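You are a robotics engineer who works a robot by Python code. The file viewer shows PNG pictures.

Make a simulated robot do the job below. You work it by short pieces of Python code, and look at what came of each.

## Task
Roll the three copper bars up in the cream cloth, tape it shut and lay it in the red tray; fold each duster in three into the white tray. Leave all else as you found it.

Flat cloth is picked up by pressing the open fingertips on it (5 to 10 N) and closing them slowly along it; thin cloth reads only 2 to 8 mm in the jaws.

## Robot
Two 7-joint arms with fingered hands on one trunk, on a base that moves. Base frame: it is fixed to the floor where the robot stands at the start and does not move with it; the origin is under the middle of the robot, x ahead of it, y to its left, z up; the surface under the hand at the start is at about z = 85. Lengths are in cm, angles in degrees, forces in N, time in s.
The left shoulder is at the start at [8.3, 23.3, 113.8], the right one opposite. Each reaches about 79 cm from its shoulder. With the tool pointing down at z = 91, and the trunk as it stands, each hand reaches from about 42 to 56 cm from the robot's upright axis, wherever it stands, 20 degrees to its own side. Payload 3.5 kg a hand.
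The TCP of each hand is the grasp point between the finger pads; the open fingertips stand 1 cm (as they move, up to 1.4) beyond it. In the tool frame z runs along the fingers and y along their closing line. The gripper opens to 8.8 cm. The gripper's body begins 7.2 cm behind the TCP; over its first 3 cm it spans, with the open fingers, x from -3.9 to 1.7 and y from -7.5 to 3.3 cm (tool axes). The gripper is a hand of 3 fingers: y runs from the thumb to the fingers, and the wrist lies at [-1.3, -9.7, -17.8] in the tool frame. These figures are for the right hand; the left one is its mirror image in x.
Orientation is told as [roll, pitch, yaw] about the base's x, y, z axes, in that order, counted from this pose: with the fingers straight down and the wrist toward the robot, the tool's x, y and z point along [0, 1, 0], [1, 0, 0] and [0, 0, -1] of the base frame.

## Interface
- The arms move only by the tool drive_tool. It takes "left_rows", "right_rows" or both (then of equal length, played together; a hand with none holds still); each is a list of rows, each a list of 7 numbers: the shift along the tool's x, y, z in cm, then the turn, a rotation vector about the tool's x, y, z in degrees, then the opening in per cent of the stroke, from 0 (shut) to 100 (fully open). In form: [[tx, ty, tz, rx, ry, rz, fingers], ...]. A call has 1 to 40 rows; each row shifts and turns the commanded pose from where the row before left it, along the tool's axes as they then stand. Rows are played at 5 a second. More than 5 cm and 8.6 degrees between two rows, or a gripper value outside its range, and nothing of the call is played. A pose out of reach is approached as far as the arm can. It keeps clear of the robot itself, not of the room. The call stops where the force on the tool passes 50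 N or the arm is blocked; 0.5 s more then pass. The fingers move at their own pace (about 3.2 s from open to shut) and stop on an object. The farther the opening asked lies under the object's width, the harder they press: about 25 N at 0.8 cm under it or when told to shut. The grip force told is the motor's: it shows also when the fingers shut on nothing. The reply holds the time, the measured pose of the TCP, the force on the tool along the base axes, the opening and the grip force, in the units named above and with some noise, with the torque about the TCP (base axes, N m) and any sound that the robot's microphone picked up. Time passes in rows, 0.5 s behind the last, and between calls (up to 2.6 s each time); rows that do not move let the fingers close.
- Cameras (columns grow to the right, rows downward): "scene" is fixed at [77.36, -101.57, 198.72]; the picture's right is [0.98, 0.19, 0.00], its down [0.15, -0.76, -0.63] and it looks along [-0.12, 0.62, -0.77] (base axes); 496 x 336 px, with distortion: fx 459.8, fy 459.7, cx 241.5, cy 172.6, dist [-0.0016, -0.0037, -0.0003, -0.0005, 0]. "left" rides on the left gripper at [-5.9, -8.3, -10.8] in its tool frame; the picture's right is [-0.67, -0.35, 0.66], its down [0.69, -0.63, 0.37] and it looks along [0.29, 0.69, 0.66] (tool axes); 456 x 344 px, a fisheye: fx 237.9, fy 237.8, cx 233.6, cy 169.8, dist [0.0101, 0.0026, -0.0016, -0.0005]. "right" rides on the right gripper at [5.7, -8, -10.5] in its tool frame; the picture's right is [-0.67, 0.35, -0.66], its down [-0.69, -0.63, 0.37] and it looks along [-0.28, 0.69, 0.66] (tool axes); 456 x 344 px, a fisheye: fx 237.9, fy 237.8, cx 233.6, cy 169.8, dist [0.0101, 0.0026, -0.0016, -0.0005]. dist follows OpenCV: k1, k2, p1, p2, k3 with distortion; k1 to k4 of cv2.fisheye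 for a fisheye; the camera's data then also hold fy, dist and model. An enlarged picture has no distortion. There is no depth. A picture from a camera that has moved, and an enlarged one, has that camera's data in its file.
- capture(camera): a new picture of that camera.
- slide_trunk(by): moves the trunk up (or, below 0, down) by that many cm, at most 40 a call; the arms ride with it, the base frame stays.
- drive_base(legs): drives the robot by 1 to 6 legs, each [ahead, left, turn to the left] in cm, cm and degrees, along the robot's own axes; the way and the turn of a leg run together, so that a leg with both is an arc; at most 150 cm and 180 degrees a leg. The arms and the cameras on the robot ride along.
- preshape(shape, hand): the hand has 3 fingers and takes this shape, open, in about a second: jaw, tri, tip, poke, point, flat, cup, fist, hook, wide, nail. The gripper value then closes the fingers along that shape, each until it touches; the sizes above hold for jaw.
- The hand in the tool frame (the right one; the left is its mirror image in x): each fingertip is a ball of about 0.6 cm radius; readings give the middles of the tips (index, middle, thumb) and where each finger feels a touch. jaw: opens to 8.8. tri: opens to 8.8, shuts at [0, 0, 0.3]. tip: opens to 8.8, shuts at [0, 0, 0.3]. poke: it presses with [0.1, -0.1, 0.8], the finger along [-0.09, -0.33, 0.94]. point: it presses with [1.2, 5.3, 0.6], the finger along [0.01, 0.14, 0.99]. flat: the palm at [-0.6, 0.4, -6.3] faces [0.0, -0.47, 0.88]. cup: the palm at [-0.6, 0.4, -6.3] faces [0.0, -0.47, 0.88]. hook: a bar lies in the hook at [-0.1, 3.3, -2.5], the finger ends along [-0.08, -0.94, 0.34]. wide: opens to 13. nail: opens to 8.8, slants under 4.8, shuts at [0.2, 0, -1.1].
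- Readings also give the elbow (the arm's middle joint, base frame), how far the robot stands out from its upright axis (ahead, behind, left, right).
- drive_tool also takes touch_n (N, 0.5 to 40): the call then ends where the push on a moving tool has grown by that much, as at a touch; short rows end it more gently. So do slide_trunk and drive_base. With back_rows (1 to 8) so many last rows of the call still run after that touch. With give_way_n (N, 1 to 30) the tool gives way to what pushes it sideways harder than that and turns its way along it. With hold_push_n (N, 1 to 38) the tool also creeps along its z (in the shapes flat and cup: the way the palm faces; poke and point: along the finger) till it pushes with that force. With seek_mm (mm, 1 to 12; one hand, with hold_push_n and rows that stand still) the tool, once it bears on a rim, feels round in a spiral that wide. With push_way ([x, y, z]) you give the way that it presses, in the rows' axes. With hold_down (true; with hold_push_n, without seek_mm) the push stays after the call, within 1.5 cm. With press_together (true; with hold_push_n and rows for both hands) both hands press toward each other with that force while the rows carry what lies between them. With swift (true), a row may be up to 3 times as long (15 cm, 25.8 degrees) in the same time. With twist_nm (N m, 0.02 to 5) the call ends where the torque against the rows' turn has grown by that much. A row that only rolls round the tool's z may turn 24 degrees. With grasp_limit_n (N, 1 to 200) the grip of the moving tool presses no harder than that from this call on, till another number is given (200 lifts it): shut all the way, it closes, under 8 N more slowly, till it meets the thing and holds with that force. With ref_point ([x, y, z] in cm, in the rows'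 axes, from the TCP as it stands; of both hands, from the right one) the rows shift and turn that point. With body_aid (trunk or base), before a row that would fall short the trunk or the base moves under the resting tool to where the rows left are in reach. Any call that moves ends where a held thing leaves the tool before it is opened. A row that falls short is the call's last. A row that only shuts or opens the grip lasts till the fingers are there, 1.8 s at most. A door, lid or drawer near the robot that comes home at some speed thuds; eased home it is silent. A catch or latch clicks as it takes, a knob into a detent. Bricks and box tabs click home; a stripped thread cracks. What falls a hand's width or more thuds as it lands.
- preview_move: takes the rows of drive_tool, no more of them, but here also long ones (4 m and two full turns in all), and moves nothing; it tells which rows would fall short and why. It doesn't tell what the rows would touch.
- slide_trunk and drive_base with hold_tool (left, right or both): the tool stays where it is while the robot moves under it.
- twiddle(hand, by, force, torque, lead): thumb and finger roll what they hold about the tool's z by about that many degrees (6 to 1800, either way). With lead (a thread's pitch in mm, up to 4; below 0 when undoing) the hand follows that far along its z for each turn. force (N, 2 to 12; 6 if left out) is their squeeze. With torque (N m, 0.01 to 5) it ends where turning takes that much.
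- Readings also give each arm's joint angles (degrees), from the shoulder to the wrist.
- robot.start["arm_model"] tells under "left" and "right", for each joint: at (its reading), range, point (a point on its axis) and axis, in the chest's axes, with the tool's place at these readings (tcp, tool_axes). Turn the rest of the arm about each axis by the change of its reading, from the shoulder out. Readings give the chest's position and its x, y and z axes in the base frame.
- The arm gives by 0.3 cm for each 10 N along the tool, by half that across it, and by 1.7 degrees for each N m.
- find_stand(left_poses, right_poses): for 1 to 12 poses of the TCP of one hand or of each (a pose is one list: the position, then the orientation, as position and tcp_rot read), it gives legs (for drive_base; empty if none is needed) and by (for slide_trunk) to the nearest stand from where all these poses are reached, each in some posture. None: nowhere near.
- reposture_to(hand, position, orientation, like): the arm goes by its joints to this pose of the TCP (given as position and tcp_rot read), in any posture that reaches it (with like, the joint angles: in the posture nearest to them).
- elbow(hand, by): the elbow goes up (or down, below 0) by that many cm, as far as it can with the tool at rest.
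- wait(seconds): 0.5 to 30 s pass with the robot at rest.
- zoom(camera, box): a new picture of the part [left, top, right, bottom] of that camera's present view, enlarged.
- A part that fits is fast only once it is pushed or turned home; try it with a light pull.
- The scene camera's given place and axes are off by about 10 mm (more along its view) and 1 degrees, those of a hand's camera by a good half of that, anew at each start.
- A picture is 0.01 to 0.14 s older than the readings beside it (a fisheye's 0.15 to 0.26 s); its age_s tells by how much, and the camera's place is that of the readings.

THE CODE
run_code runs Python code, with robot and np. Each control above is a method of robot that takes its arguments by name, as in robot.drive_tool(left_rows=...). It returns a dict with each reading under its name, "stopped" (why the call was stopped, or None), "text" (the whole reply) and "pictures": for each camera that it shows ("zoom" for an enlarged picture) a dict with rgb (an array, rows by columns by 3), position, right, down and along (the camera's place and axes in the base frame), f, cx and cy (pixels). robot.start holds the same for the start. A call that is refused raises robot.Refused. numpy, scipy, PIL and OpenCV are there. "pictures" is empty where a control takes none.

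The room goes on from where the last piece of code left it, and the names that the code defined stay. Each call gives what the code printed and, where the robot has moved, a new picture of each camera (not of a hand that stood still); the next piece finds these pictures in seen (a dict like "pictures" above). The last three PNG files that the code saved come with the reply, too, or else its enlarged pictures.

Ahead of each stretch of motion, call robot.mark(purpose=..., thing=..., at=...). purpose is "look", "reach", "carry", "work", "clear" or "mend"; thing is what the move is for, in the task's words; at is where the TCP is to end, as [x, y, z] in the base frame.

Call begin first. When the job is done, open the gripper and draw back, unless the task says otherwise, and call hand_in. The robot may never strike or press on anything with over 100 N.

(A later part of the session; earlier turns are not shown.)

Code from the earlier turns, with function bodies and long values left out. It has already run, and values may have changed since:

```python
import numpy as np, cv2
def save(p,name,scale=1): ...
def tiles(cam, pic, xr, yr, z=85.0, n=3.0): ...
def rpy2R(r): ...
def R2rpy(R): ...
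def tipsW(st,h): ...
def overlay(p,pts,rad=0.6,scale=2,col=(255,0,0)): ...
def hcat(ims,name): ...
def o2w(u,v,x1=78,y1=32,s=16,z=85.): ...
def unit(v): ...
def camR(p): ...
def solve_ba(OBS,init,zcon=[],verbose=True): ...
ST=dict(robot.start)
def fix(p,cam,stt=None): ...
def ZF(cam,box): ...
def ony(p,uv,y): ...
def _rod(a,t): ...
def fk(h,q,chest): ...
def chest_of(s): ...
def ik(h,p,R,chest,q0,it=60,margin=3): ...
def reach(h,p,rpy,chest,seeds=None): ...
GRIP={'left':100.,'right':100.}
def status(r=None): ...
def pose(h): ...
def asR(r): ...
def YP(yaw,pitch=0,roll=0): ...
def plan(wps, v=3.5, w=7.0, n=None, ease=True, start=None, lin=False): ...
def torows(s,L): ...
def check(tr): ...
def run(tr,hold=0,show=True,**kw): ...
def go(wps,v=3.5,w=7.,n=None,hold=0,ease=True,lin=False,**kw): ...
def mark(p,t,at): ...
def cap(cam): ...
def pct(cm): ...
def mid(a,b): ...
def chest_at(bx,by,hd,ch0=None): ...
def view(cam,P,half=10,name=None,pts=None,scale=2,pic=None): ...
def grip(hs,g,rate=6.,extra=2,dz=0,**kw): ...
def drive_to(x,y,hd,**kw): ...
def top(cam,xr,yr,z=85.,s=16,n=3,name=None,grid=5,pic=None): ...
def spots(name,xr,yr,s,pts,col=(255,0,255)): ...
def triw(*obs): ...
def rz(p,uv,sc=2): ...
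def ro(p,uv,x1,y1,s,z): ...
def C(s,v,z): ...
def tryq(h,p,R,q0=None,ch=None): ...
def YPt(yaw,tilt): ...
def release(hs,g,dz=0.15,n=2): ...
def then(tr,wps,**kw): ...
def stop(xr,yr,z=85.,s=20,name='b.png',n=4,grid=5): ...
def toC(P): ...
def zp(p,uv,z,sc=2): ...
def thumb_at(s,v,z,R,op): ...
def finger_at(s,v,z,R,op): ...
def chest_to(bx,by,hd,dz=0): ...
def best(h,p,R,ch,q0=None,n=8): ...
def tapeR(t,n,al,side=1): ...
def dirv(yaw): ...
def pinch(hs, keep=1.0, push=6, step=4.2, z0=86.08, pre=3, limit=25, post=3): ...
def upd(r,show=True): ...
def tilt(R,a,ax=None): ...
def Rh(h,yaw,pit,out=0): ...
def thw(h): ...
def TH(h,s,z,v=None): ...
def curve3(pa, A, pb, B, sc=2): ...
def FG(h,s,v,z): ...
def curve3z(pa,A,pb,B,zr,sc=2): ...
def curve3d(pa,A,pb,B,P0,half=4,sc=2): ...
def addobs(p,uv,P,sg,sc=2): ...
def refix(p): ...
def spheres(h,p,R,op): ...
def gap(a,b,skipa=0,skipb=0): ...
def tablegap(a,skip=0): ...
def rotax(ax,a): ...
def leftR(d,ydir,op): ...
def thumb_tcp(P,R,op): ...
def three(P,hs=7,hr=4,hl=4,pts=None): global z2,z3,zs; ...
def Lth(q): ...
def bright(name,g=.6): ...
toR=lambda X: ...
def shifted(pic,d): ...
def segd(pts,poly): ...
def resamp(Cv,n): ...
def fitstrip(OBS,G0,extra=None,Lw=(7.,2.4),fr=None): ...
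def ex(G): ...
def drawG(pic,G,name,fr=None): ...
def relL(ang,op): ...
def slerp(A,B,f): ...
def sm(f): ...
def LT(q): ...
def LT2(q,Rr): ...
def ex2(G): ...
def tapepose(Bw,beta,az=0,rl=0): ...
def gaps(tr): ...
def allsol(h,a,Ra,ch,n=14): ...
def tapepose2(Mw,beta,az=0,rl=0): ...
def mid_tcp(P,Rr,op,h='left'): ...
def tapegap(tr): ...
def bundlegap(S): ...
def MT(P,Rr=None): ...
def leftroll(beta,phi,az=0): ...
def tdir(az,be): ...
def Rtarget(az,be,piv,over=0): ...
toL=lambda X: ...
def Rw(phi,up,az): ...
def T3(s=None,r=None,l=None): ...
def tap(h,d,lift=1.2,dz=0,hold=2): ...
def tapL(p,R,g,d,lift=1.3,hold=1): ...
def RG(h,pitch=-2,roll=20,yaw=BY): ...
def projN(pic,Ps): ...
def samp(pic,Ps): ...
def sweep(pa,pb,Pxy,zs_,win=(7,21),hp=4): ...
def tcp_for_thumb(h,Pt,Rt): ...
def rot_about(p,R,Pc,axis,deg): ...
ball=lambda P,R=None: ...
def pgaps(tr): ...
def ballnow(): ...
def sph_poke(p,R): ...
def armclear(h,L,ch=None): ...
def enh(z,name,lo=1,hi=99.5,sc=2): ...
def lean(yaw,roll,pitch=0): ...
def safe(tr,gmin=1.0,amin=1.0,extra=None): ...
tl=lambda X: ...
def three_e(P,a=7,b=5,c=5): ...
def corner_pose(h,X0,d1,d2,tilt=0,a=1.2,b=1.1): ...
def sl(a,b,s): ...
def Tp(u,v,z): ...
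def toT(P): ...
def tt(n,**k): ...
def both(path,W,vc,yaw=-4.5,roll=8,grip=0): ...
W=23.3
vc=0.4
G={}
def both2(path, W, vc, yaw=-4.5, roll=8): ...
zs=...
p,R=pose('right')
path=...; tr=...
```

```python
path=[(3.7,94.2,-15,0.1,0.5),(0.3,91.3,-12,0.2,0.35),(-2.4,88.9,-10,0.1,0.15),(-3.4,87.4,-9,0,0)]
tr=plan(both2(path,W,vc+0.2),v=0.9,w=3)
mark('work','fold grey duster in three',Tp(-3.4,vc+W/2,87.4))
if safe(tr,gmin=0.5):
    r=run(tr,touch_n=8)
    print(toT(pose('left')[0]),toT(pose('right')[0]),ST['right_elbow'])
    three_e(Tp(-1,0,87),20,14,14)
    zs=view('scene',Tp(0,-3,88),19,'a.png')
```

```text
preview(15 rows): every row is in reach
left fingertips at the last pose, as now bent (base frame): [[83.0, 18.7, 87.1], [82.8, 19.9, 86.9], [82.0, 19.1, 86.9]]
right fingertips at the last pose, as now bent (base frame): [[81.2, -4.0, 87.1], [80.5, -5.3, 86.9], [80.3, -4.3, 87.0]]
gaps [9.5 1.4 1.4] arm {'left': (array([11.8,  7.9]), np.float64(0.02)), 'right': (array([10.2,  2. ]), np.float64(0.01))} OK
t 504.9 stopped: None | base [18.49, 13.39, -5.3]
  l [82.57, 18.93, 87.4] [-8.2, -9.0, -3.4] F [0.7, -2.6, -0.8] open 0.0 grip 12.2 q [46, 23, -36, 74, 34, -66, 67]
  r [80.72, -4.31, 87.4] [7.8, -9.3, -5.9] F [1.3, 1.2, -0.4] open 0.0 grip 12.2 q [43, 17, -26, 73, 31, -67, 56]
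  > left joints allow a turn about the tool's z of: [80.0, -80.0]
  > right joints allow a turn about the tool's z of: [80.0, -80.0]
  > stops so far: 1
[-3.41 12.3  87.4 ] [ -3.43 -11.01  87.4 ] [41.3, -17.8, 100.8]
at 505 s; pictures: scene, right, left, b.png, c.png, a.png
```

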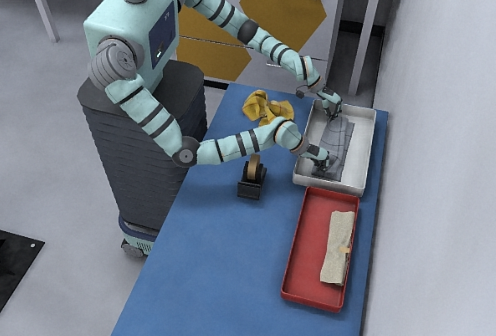

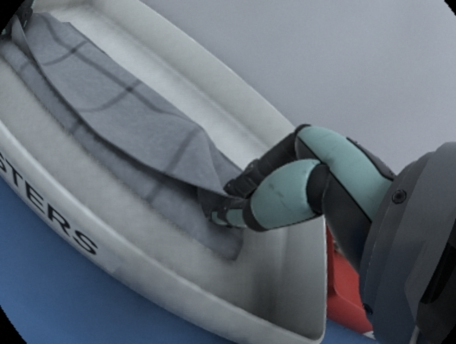

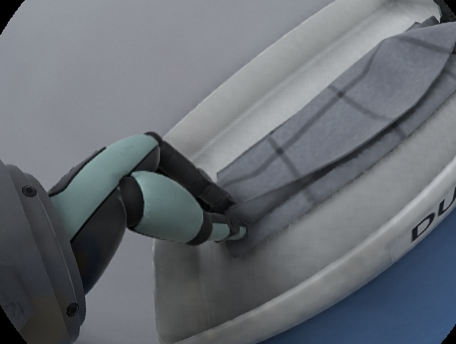

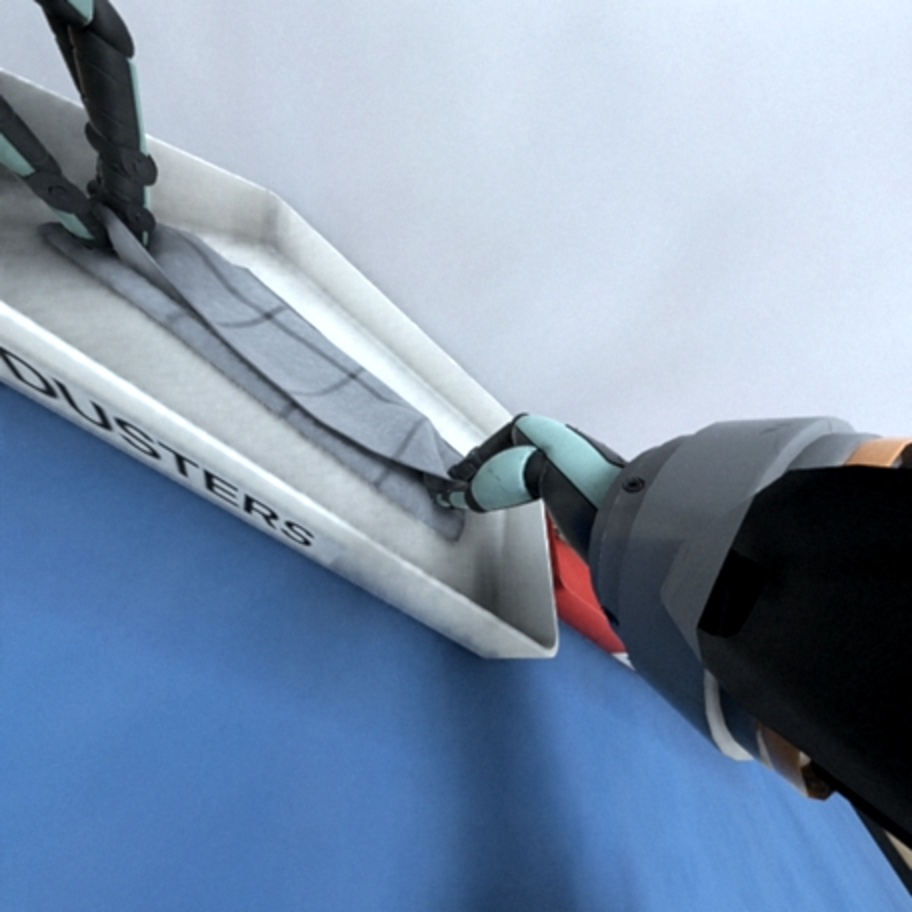

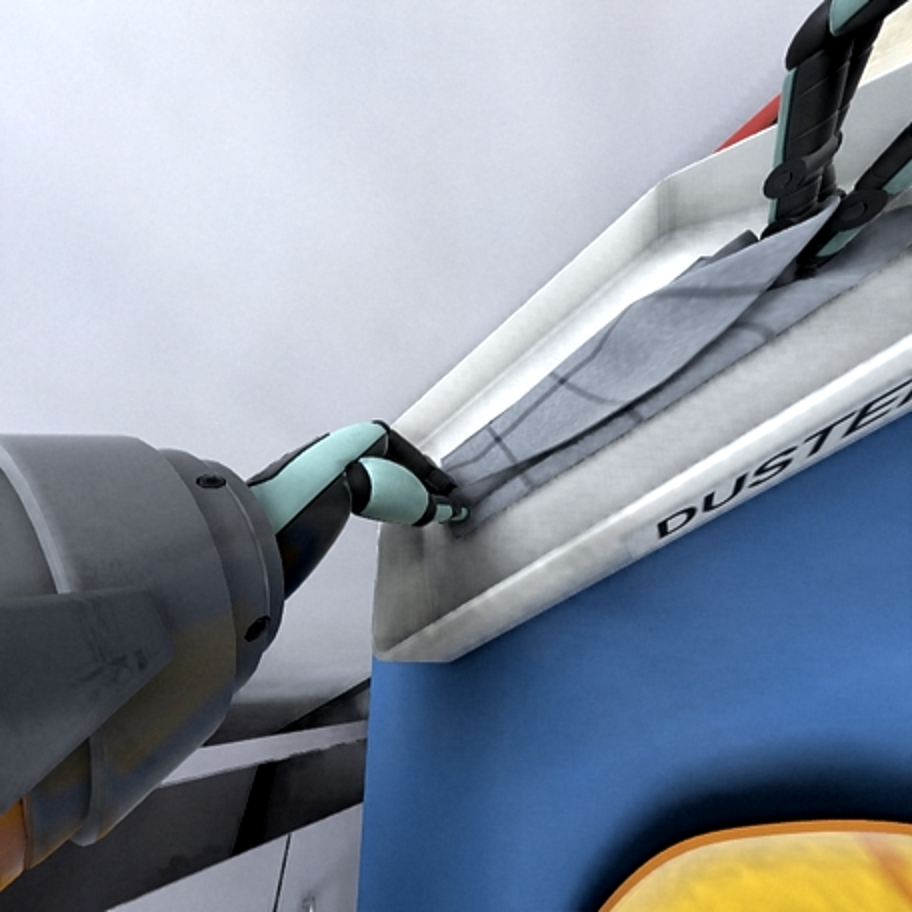

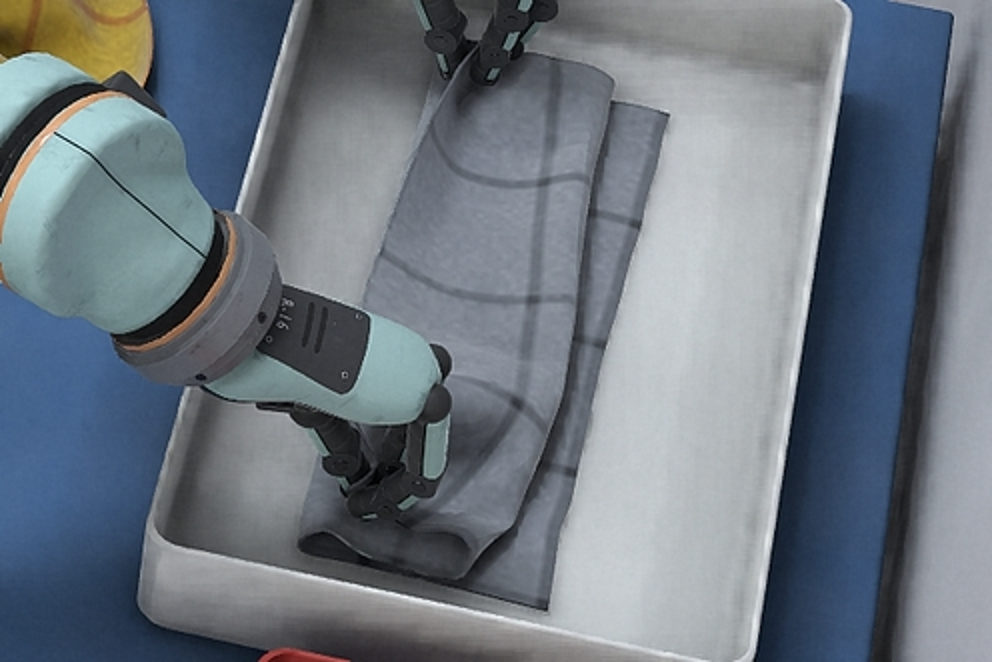

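```python
for uv,z in [((547,610),85.7),((668,113),85.7),((605,345),85.7),((298,545),86.2),((613,78),86.8),((577,295),86.8),((555,420),87.2),((480,555),87.0),((535,299),87.2),((543,184),87.2)]: print(uv,np.round(toT(zp(zs,uv,z)),1))
tt('g12',s=(535,299),l=(560,380)); tt('g11',s=(543,184),l=(490,434)); tt('t2',s=(383,252),l=(612,414)); tt('t2',r=(298,402),l=(612,414))
zs=view('scene',Tp(-1,-11,87),7,'a.png'); zs2=view('scene',Tp(-1,11,87),7,'b.png')
```

```text
(547, 610) [  3.8 -14.1  85.7]
(668, 113) [ 4.7 13.3 85.7]
(605, 345) [ 4.  -0.3 85.7]
(298, 545) [ -5.6 -13.9  86.2]
(613, 78) [ 2.2 13.6 86.8]
(577, 295) [ 2.5  1.  86.8]
(555, 420) [ 2.7 -6.  87.2]
(480, 555) [  1.  -13.2  87. ]
(535, 299) [ 1.  -0.  87.2]
(543, 184) [ 0.3  6.3 87.2]
g12 [ 1.   0.4 86.8] [0.07 0.07]
g11 [ 0.5  7.1 87. ] [0.45 0.45]
t2 [-5.   1.2 87.1] [0.17 0.17]
t2 [-4.   0.6 86. ] [0.01 0.01]
at 505 s; pictures: a.png, b.png
```

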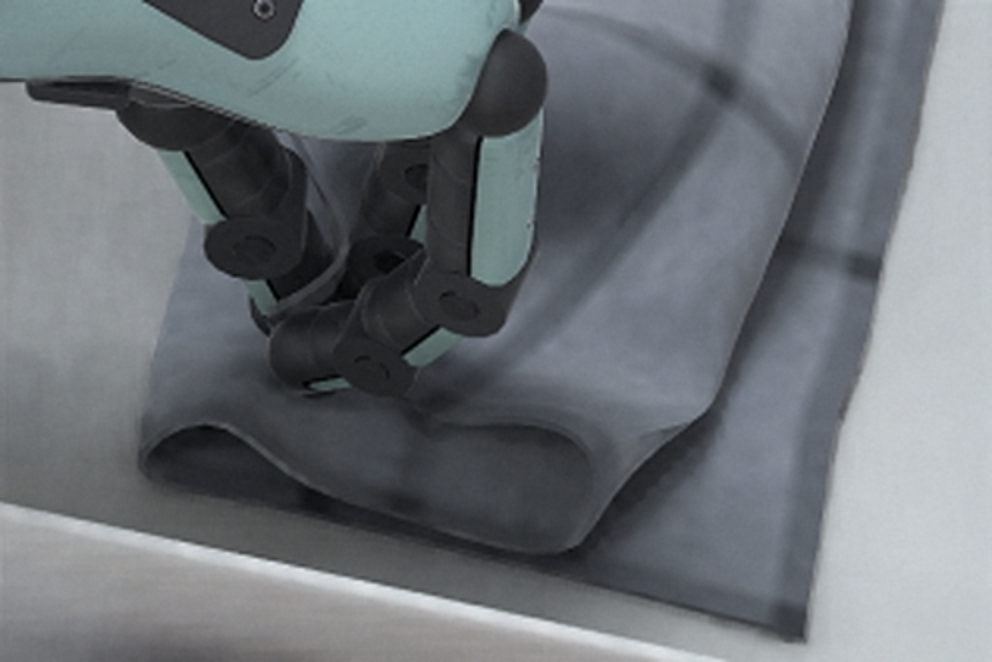

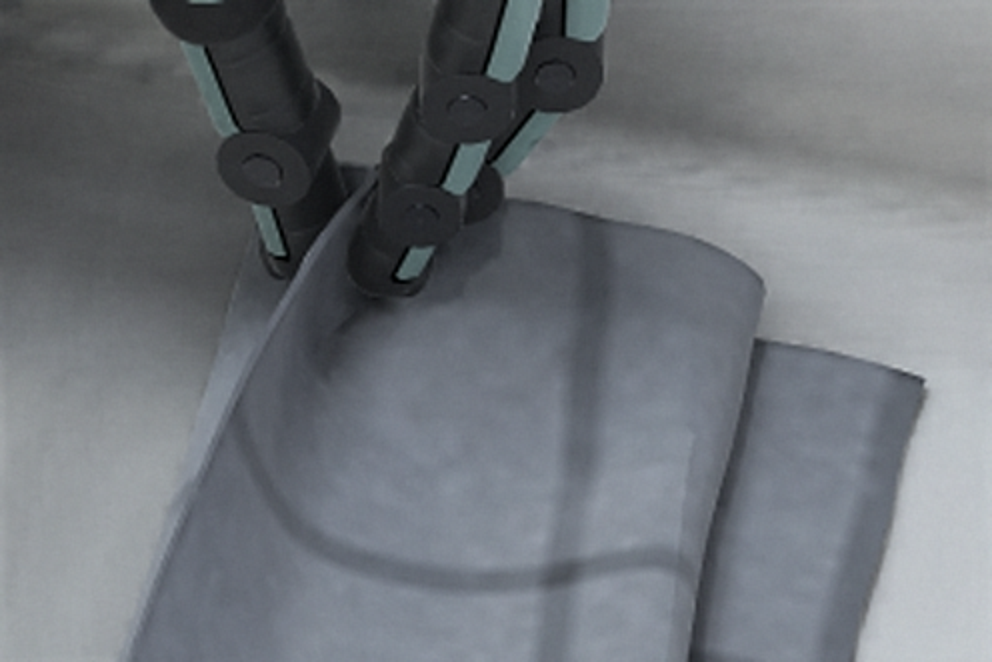

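```python
path=[(-2.4,88.5,-10,-0.15,0),(-1.2,88.4,-12,-0.45,0),(-1.1,87.6,-14,-0.5,0)]
tr=plan(both2(path,W,vc+0.1),v=0.6,w=2)
mark('work','fold grey duster in three',Tp(-1.6,vc+W/2,87.6))
if safe(tr,gmin=0.5):
    r=run(tr)
    print(toT(pose('left')[0]),toT(pose('right')[0]),ST['right_elbow'])
    three_e(Tp(-1,0,87),20,14,14)
    zs=view('scene',Tp(0,-3,88),19,'a.png')
```

```text
preview(9 rows): every row is in reach
left fingertips at the last pose, as now bent (base frame): [[84.8, 18.4, 87.3], [84.6, 19.6, 87.1], [83.8, 18.8, 87.0]]
right fingertips at the last pose, as now bent (base frame): [[84.0, -4.3, 87.3], [83.3, -5.6, 87.1], [83.1, -4.6, 87.2]]
gaps [9.7 1.6 1.6] arm {'left': (array([11.5,  6.9]), np.float64(0.01)), 'right': (array([10.3,  1.7]), np.float64(0.01))} OK
t 507.1 stopped: None | base [18.49, 13.39, -5.3]
  l [84.38, 18.62, 87.63] [-8.1, -13.8, -2.5] F [-1.3, -0.6, 0.3] open 0.0 grip 12.3 q [47, 22, -37, 71, 27, -60, 68]
  r [83.49, -4.72, 87.55] [8.5, -13.7, -6.4] F [1.3, 0.3, -0.1] open 0.0 grip 12.2 q [46, 17, -26, 66, 26, -57, 55]
  > left joints allow a turn about the tool's z of: [40.0, -80.0]
  > right joints allow a turn about the tool's z of: [70.0, -70.0]
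  > stops so far: 1
[-1.58 12.13 87.63] [ -0.63 -11.2   87.55] [42.4, -17.2, 101.7]
at 507 s; pictures: scene, right, left, b.png, c.png, a.png
```

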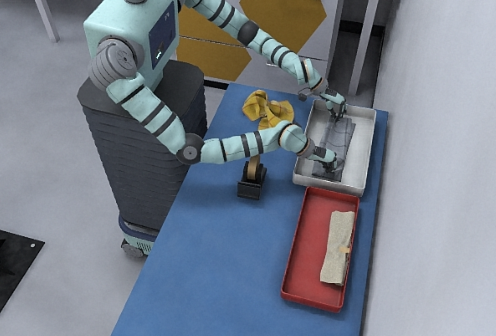

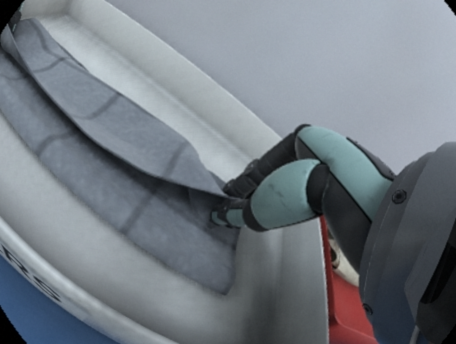

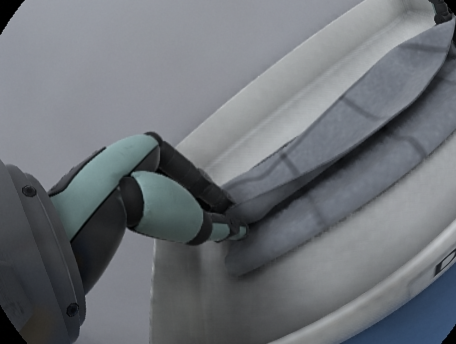

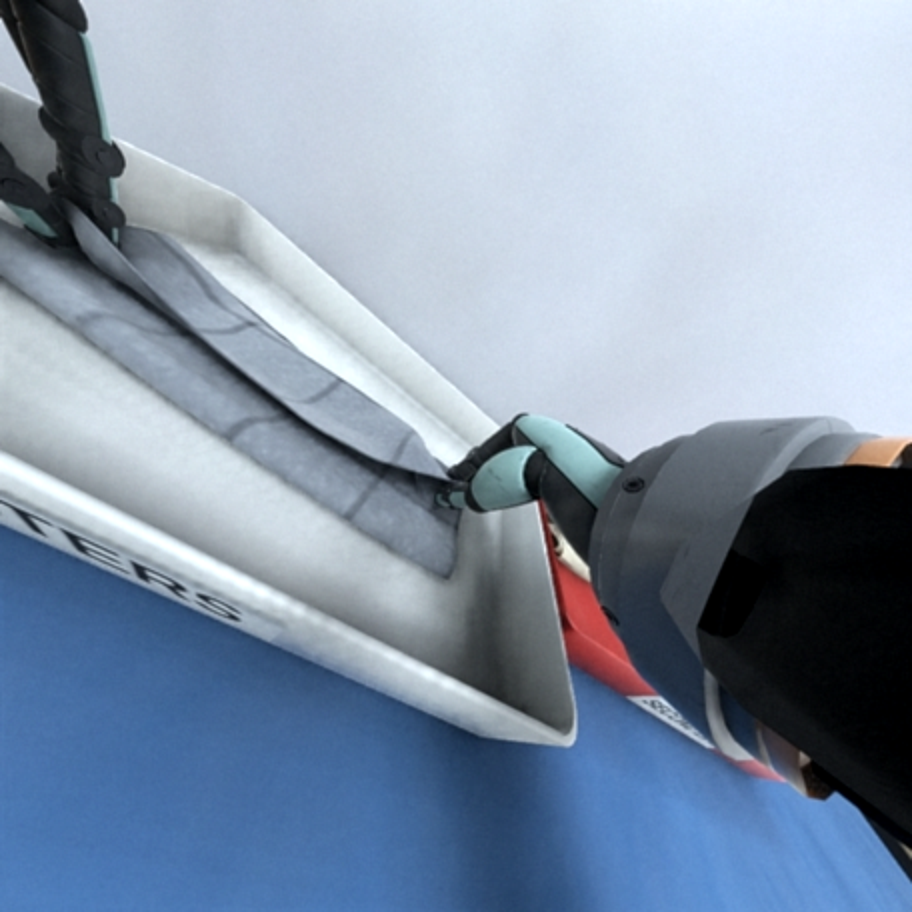

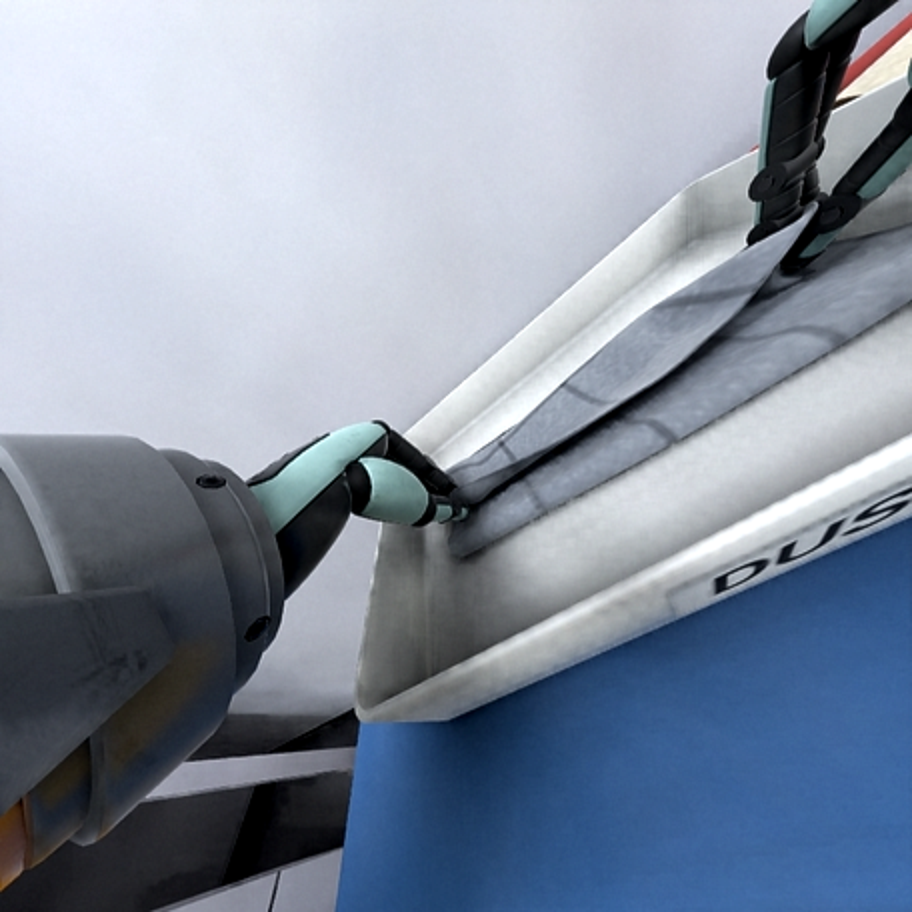

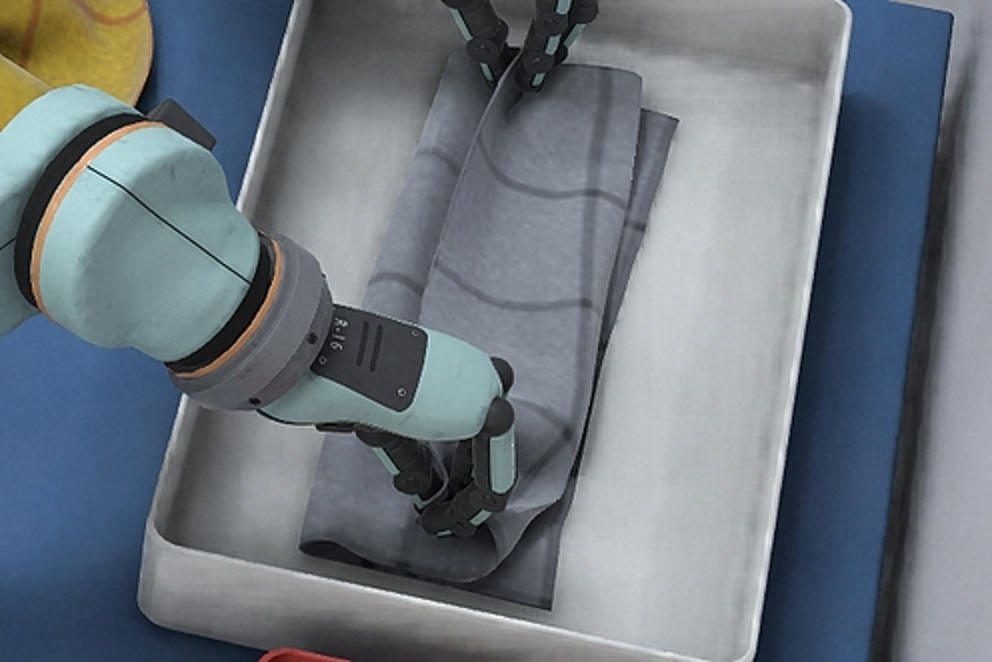

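```python
path=[(-1.4,87.8,-14,-0.5,0,0.9),(-2.0,88.1,-14,-0.5,0,1.9),(-2.7,88.5,-13,-0.5,0,3.0),(-4.0,89.6,-12,-0.4,0,3.6),(-5.0,93,-10,-0.2,0,4.0),(-7,98,-8,0,0,4.6)]
wp=both2(path,W,vc+0.1)
tr={h:[] for h in wp}
t1=plan({h:wp[h][:3] for h in wp},v=0.35,w=2,ease=False)
print(len(t1['left']),[round(q[2],1) for q in t1['left']])
t2=plan({h:wp[h][3:] for h in wp},v=1.3,w=3,start={h:t1[h][-1] for h in wp})
print(len(t2['left']),[round(q[2],1) for q in t2['left']])
tr={h:t1[h]+t2[h] for h in wp}
for a_ in tr['left']: print(np.round(toT(a_[0]),1),round(a_[2],1))
print(safe(tr,gmin=.5))
```

```text
6 [np.float64(6.6), np.float64(12.8), np.float64(18.4), np.float64(23.8), np.float64(29.0), np.float64(34.1)]
15 [np.float64(2.7), np.float64(8.7), np.float64(15.4), np.float64(22.1), np.float64(28.8), np.float64(35.5), np.float64(41.2), np.float64(42.8), np.float64(44.3), np.float64(45.9), np.float64(47.5), np.float64(49.0), np.float64(50.6), np.float64(51.8), np.float64(52.3)]
[-1.8 12.1 87.7] 6.6
[-2.  12.2 87.9] 12.8
[-2.3 12.2 88. ] 18.4
[-2.6 12.2 88.2] 23.8
[-2.9 12.1 88.3] 29.0
[-3.2 12.1 88.5] 34.1
[-3.3 12.1 88.5] 2.7
[-3.4 12.1 88.6] 8.7
[-3.6 12.1 88.7] 15.4
[-3.8 12.1 88.8] 22.1
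[-4.  12.1 89.1] 28.8
[-4.2 12.1 89.3] 35.5
[-4.4 12.1 89.7] 41.2
[-4.7 12.2 90.7] 42.8
[-5.  12.2 92.1] 44.3
[-5.3 12.2 93.3] 45.9
[-5.7 12.2 94.5] 47.5
[-6.  12.2 95.6] 49.0
[-6.5 12.1 96.8] 50.6
[-6.9 12.2 97.7] 51.8
[-7.  12.2 98. ] 52.3
preview(21 rows): every row is in reach
left fingertips at the last pose, as now bent (base frame): [[79.4, 18.8, 97.7], [79.2, 20.0, 97.5], [78.3, 19.3, 97.5]]
right fingertips at the last pose, as now bent (base frame): [[77.6, -3.7, 97.7], [76.9, -5.0, 97.6], [76.7, -4.0, 97.7]]
gaps [9.7 1.6 1.6] arm {'left': (array([11.3,  7. ]), np.float64(0.02)), 'right': (array([9.9, 1.7]), np.float64(0.01))} OK
True
at 507 s; pictures: scene
```

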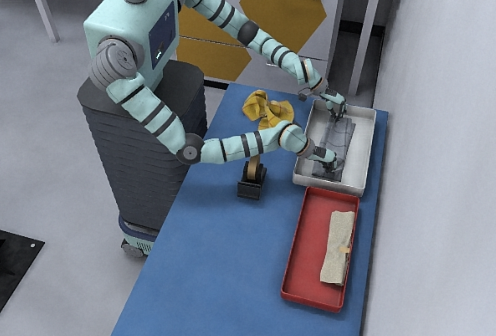

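```python
mark('clear','grey duster',Tp(-3.2,vc+W/2,88.5))
if safe(t1,gmin=.5):
    r=run(t1,hold=1)
    three_e(Tp(-1,0,87),20,14,14)
    zs=view('scene',Tp(0,-3,88),19,'a.png')
```

```text
preview(6 rows): every row is in reach
left fingertips at the last pose, as now bent (base frame): [[83.2, 18.6, 88.2], [83.0, 19.8, 88.0], [82.2, 19.0, 87.9]]
right fingertips at the last pose, as now bent (base frame): [[82.5, -4.1, 88.3], [81.8, -5.5, 88.1], [81.5, -4.4, 88.1]]
gaps [9.7 1.6 1.6] arm {'left': (array([11.5,  7. ]), np.float64(0.0)), 'right': (array([10.4,  1.7]), np.float64(0.0))} OK
t 509.0 stopped: None | base [18.49, 13.39, -5.3]
  l [82.7, 18.73, 88.47] [-8.4, -12.9, -2.7] F [-0.2, -1.4, -1.1] open 3.07 grip 0.0 q [45, 23, -36, 77, 29, -65, 69]
  r [81.93, -4.57, 88.5] [8.4, -13.2, -6.4] F [1.8, -0.1, -2.6] open 3.16 grip 0.1 q [43, 17, -26, 73, 27, -63, 56]
  > left joints allow a turn about the tool's z of: [40.0, -90.0]
  > right joints allow a turn about the tool's z of: [80.0, -80.0]
  > stops so far: 1
at 509 s; pictures: scene, right, left, b.png, c.png, a.png
```

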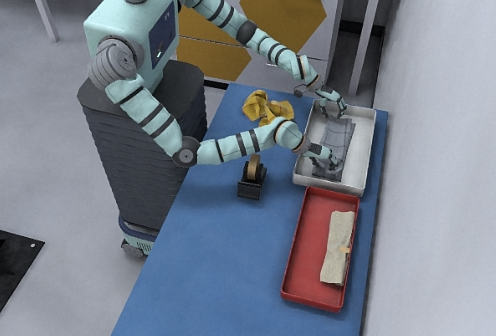

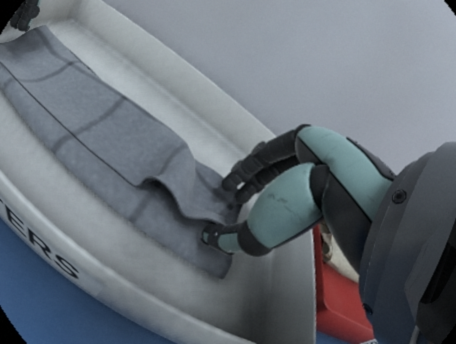

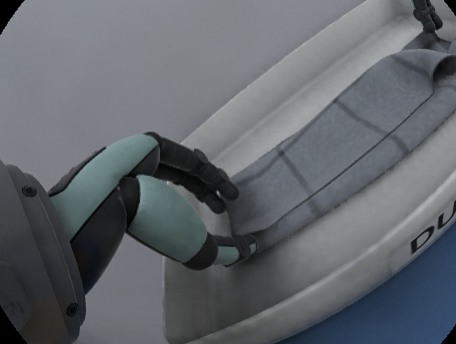

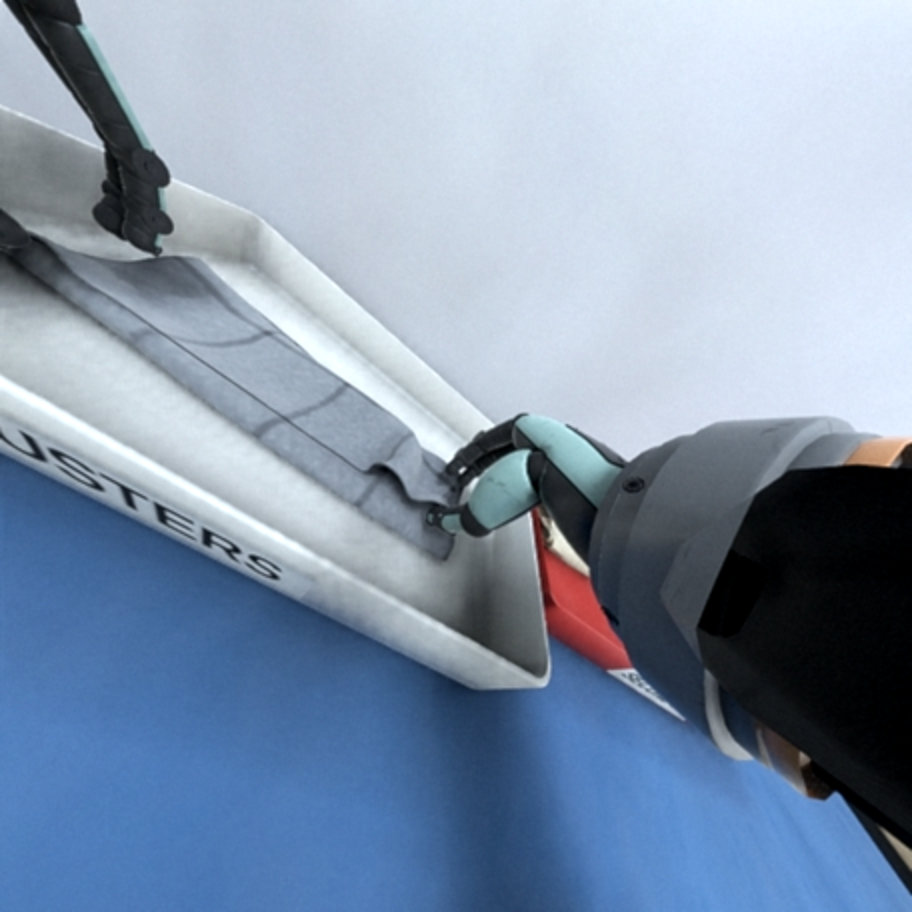

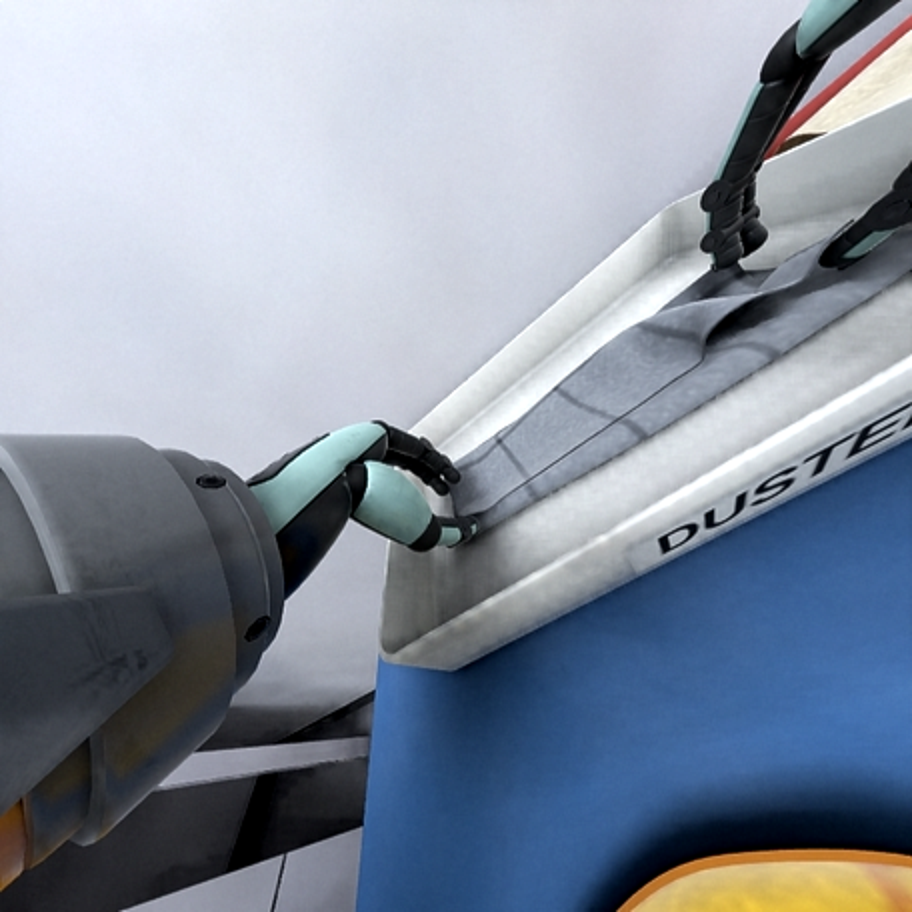

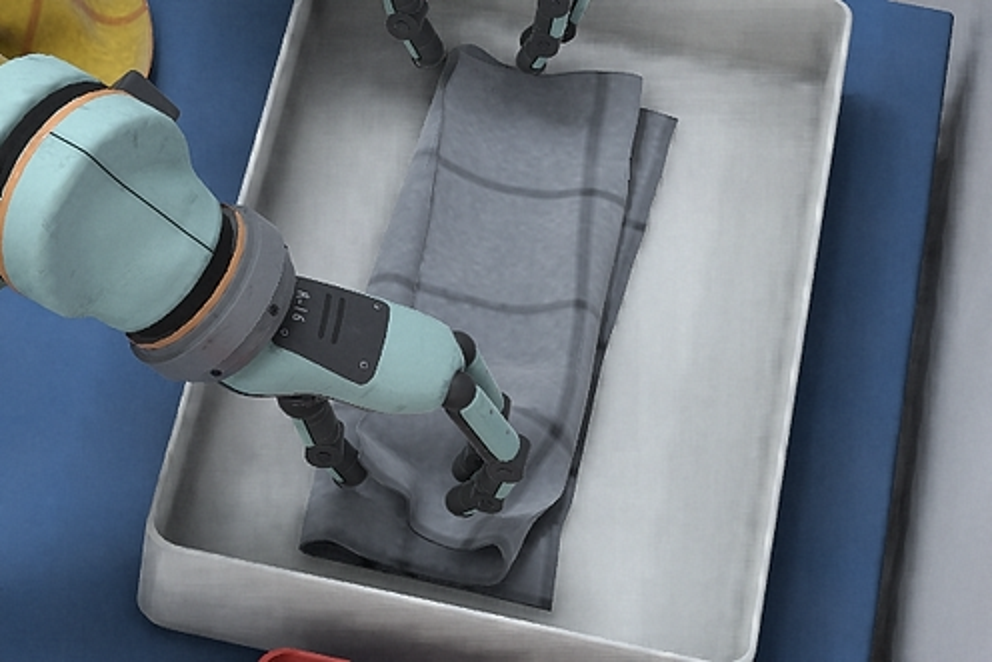

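```python
three_e(Tp(-1.5,-10,87),7,5,6)
print(tipsW(ST,'right'), [np.round(toT(q),1) for q in tipsW(ST,'right')])
```

```text
[[84.1  -4.31 88.63]
 [83.96 -5.77 88.51]
 [79.85 -4.49 87.75]] [array([ -0.1, -10.7,  88.6]), array([ -0.1, -12.2,  88.5]), array([ -4.3, -11.3,  87.8])]
at 509 s; pictures: a.png, b.png, c.png
```

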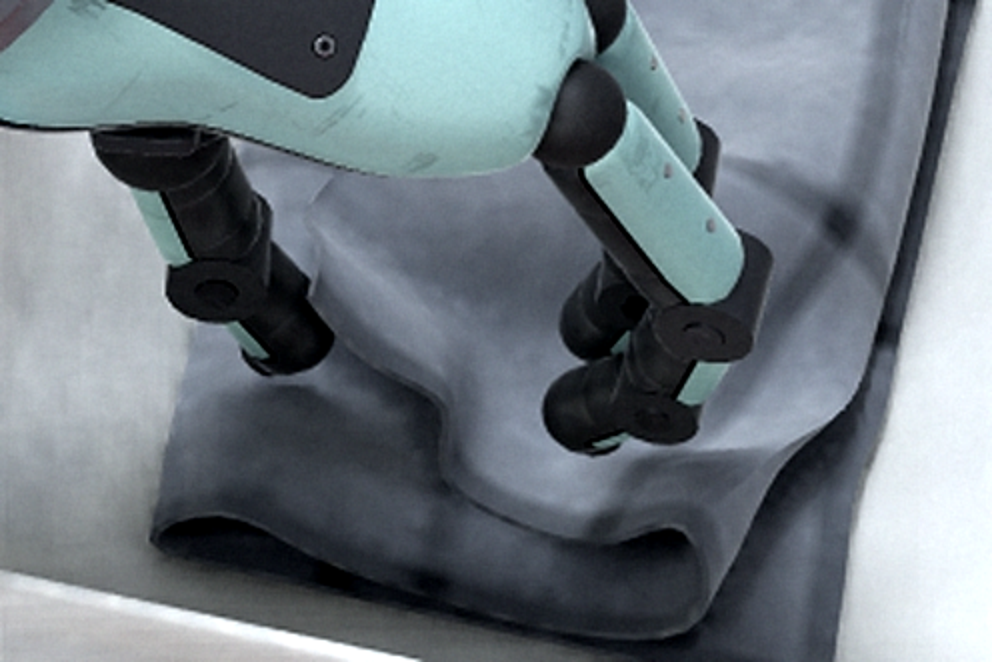

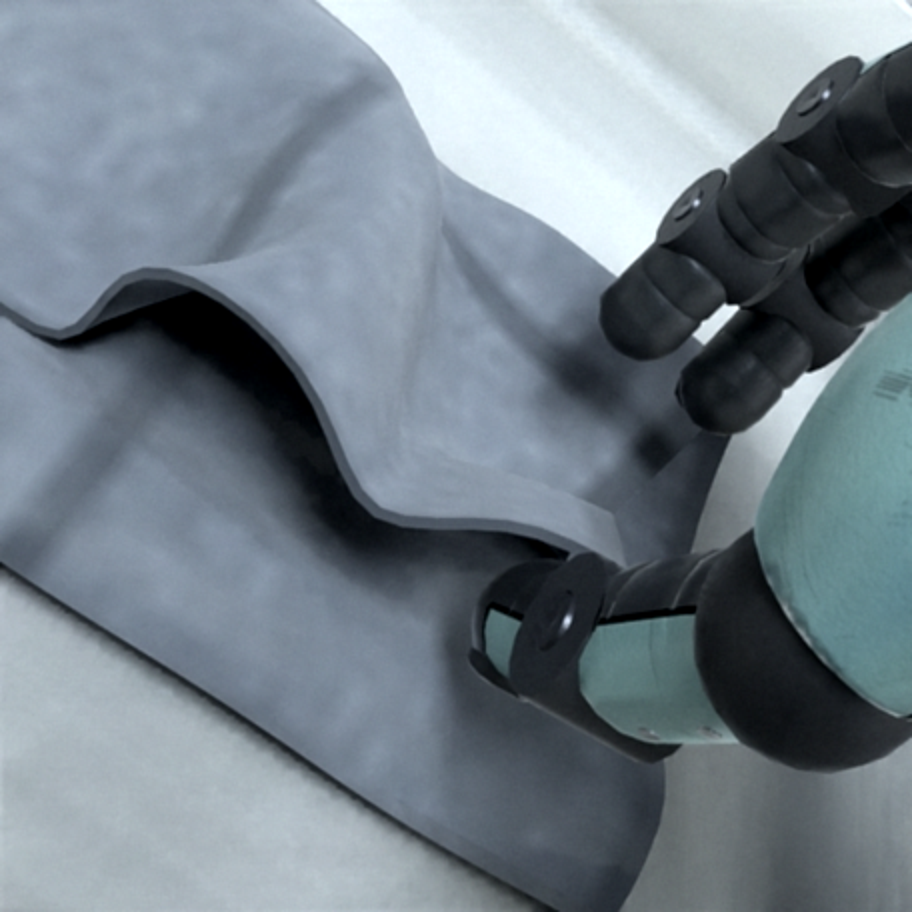

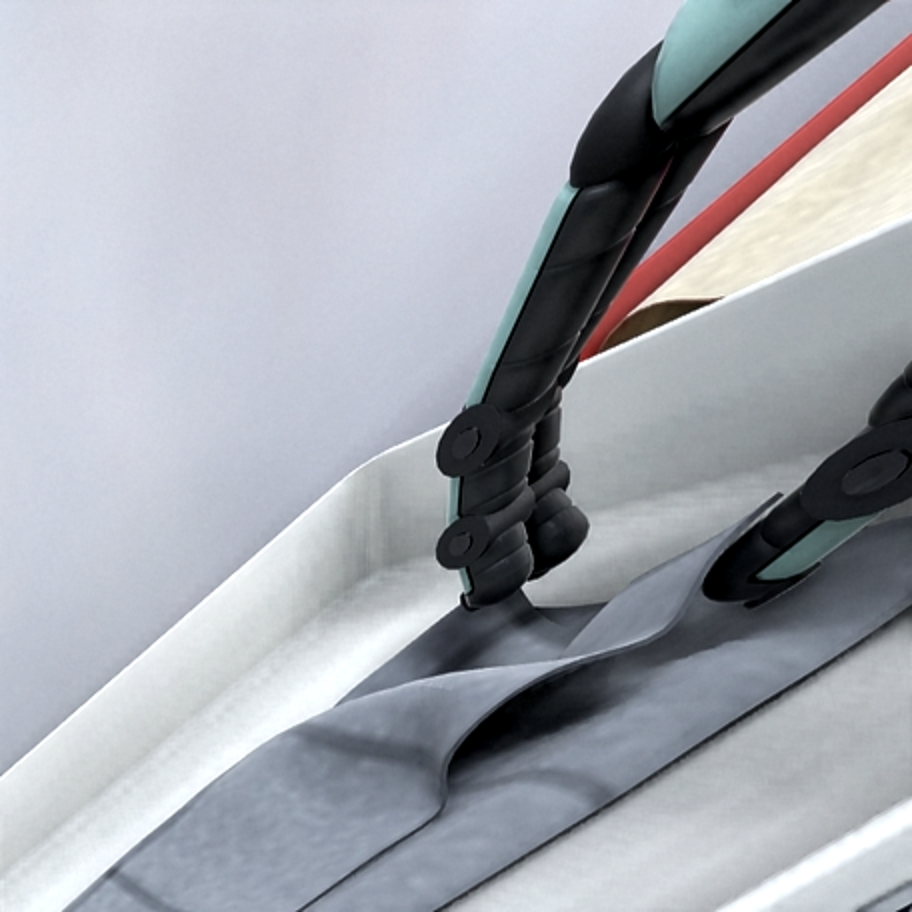

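```python
print(ST.get('time'), pose('right')[0], GRIP)
three_e(Tp(-1.5,-10,87),7,5,6)
tt('corner a',s=(443,402),l=(780,495)); tt('corner b',s=(445,480),l=(780,495)); tt('corner a r',s=(443,402),r=(612,512)); tt('corner b r',s=(445,480),r=(612,512)); tt('rl',r=(612,512),l=(780,495))
tt('ruck top',r=(150,272),l=(480,725)); tt('ruck foot',r=(60,338),l=(443,812)); tt('ruck s',s=(310,215),r=(150,272)); tt('valley',r=(380,517),l=(665,630))
```

```text
509.0 [81.93 -4.57 88.5 ] {'left': 34.090909090909086, 'right': 34.090909090909086}
corner a [ -2.7 -12.7  88.3] [0.71 0.71]
corner b [ -2.3 -13.6  87.8] [0.59 0.59]
corner a r [ -2.  -11.7  87.5] [0.01 0.01]
corner b r [ -1.6 -12.1  86.8] [0.31 0.31]
rl [ -4.4 -10.7  89.4] [0.25 0.25]
ruck top [-3.9 -5.9 88.2] [0. 0.]
ruck foot [-3.3 -5.6 86. ] [0.07 0.07]
ruck s [-3.8 -6.7 86.8] [1.26 1.26]
valley [-4.5 -9.1 87.9] [0.01 0.01]
at 509 s; pictures: a.png, b.png, c.png
```

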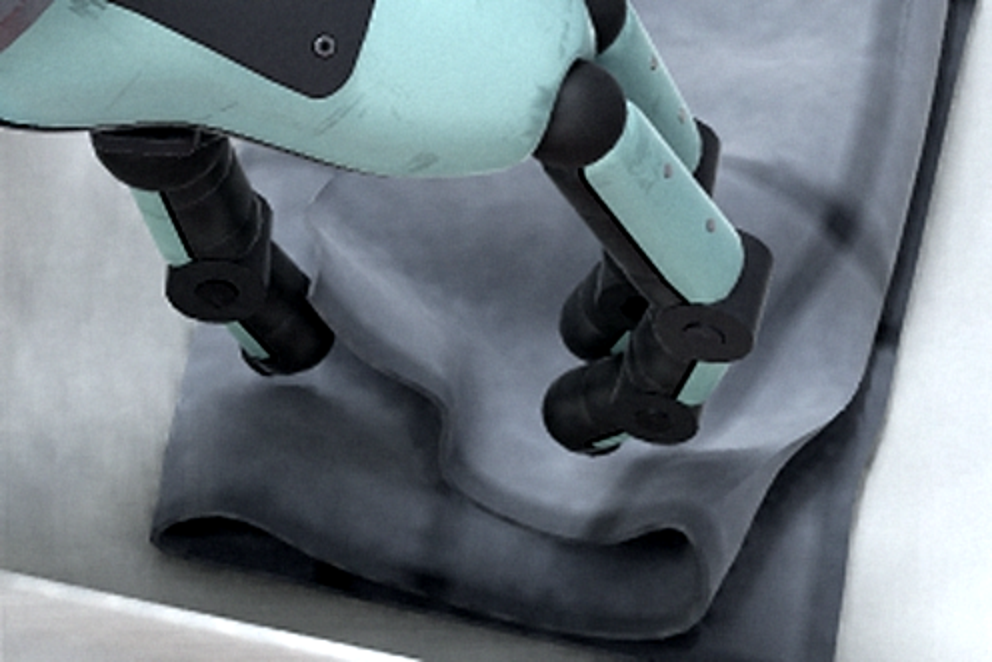

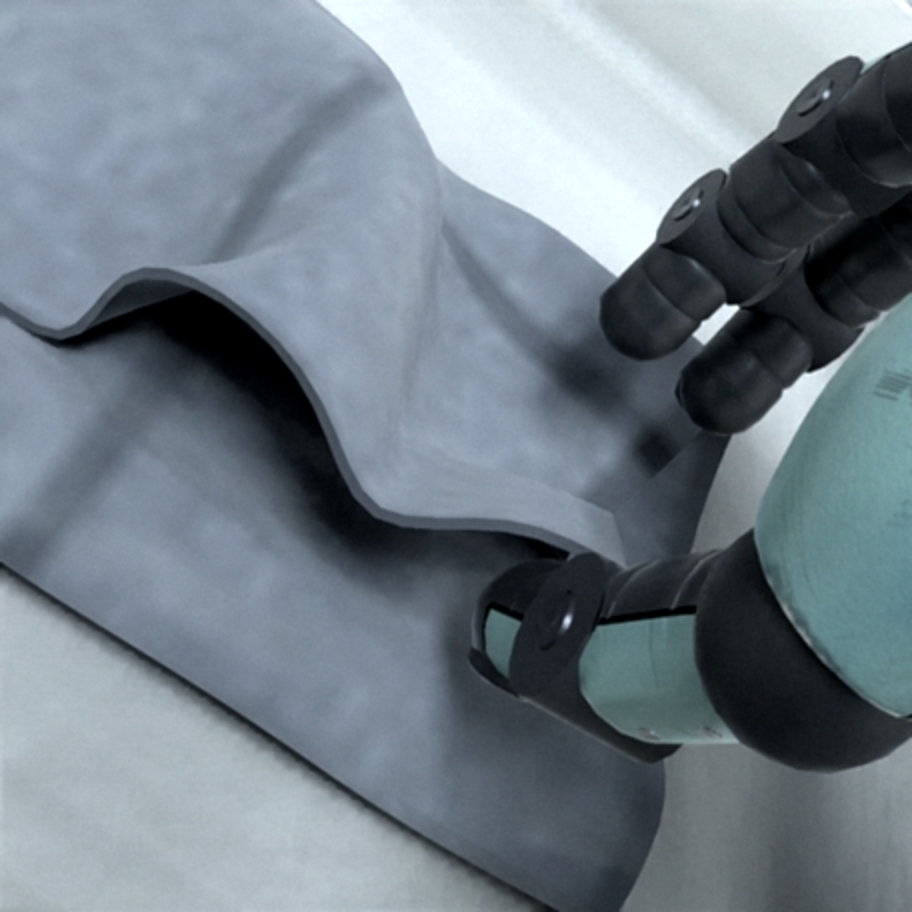

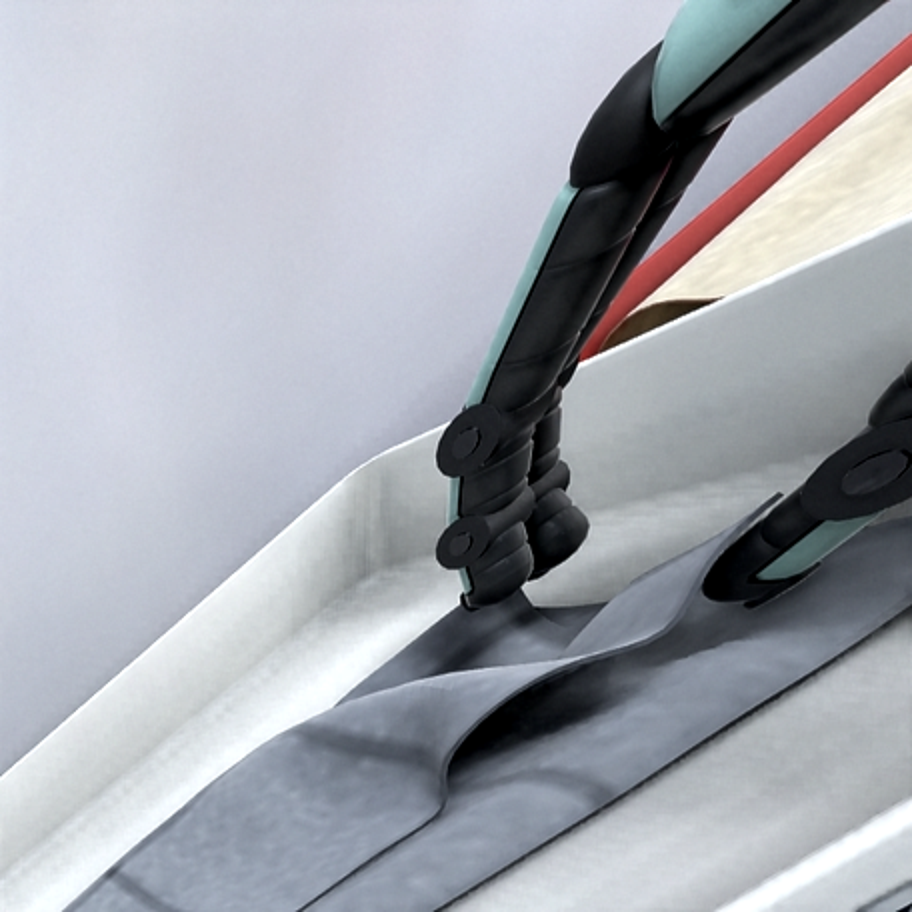

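```python
p,R=pose('right')
P1=Tp(-2.3,-11.8,87.7)
mark('mend','grey duster: smooth the right corner',P1)
t1=plan({'right':[(P1,R,pct(2.6))]},v=0.4)
if safe(t1,gmin=.5):
    L=t1['right']+[(P1,R,pct(o)) for o in (2.0,1.4,0.8,0.3,0,0,0)]
    r=run({'right':L},grasp_limit_n=12)
    if r['stopped'] and 'left the tool' in r['stopped']:
        r=robot.drive_tool(right_rows=[[0]*7]*3); upd(r)
    GRIP['right']=0.0
    print(r['right_fingertips'])
    three_e(Tp(-1.5,-10,87),7,5,6)
```

```text
preview(5 rows): every row is in reach
right fingertips at the last pose, as now bent (base frame): [[84.0, -4.8, 88.0], [83.8, -6.3, 87.8], [79.7, -5.0, 87.0]]
gaps [9.9 2.1 1.4] arm {'right': (array([10.1,  1.5]), np.float64(0.01))} OK
t 512.8 stopped: None | base [18.49, 13.39, -5.3]
  l [82.7, 18.73, 88.47] [-8.4, -12.8, -2.7] F [0.0, 0.2, -0.4] open 3.11 grip 0.0 q [45, 23, -36, 77, 29, -65, 69]
  r [81.8, -5.13, 87.74] [8.4, -13.2, -6.4] F [0.9, 1.7, -0.4] open 0.74 grip 11.9 q [42, 18, -26, 72, 27, -62, 56]
  > right joints allow a turn about the tool's z of: [80.0, -80.0]
  > stops so far: 1
[[0.47, 0.59, 0.22], [-0.92, 0.68, 0.09], [0.12, -0.32, 0.03]]
at 513 s; pictures: scene, right, a.png, b.png, c.png
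```

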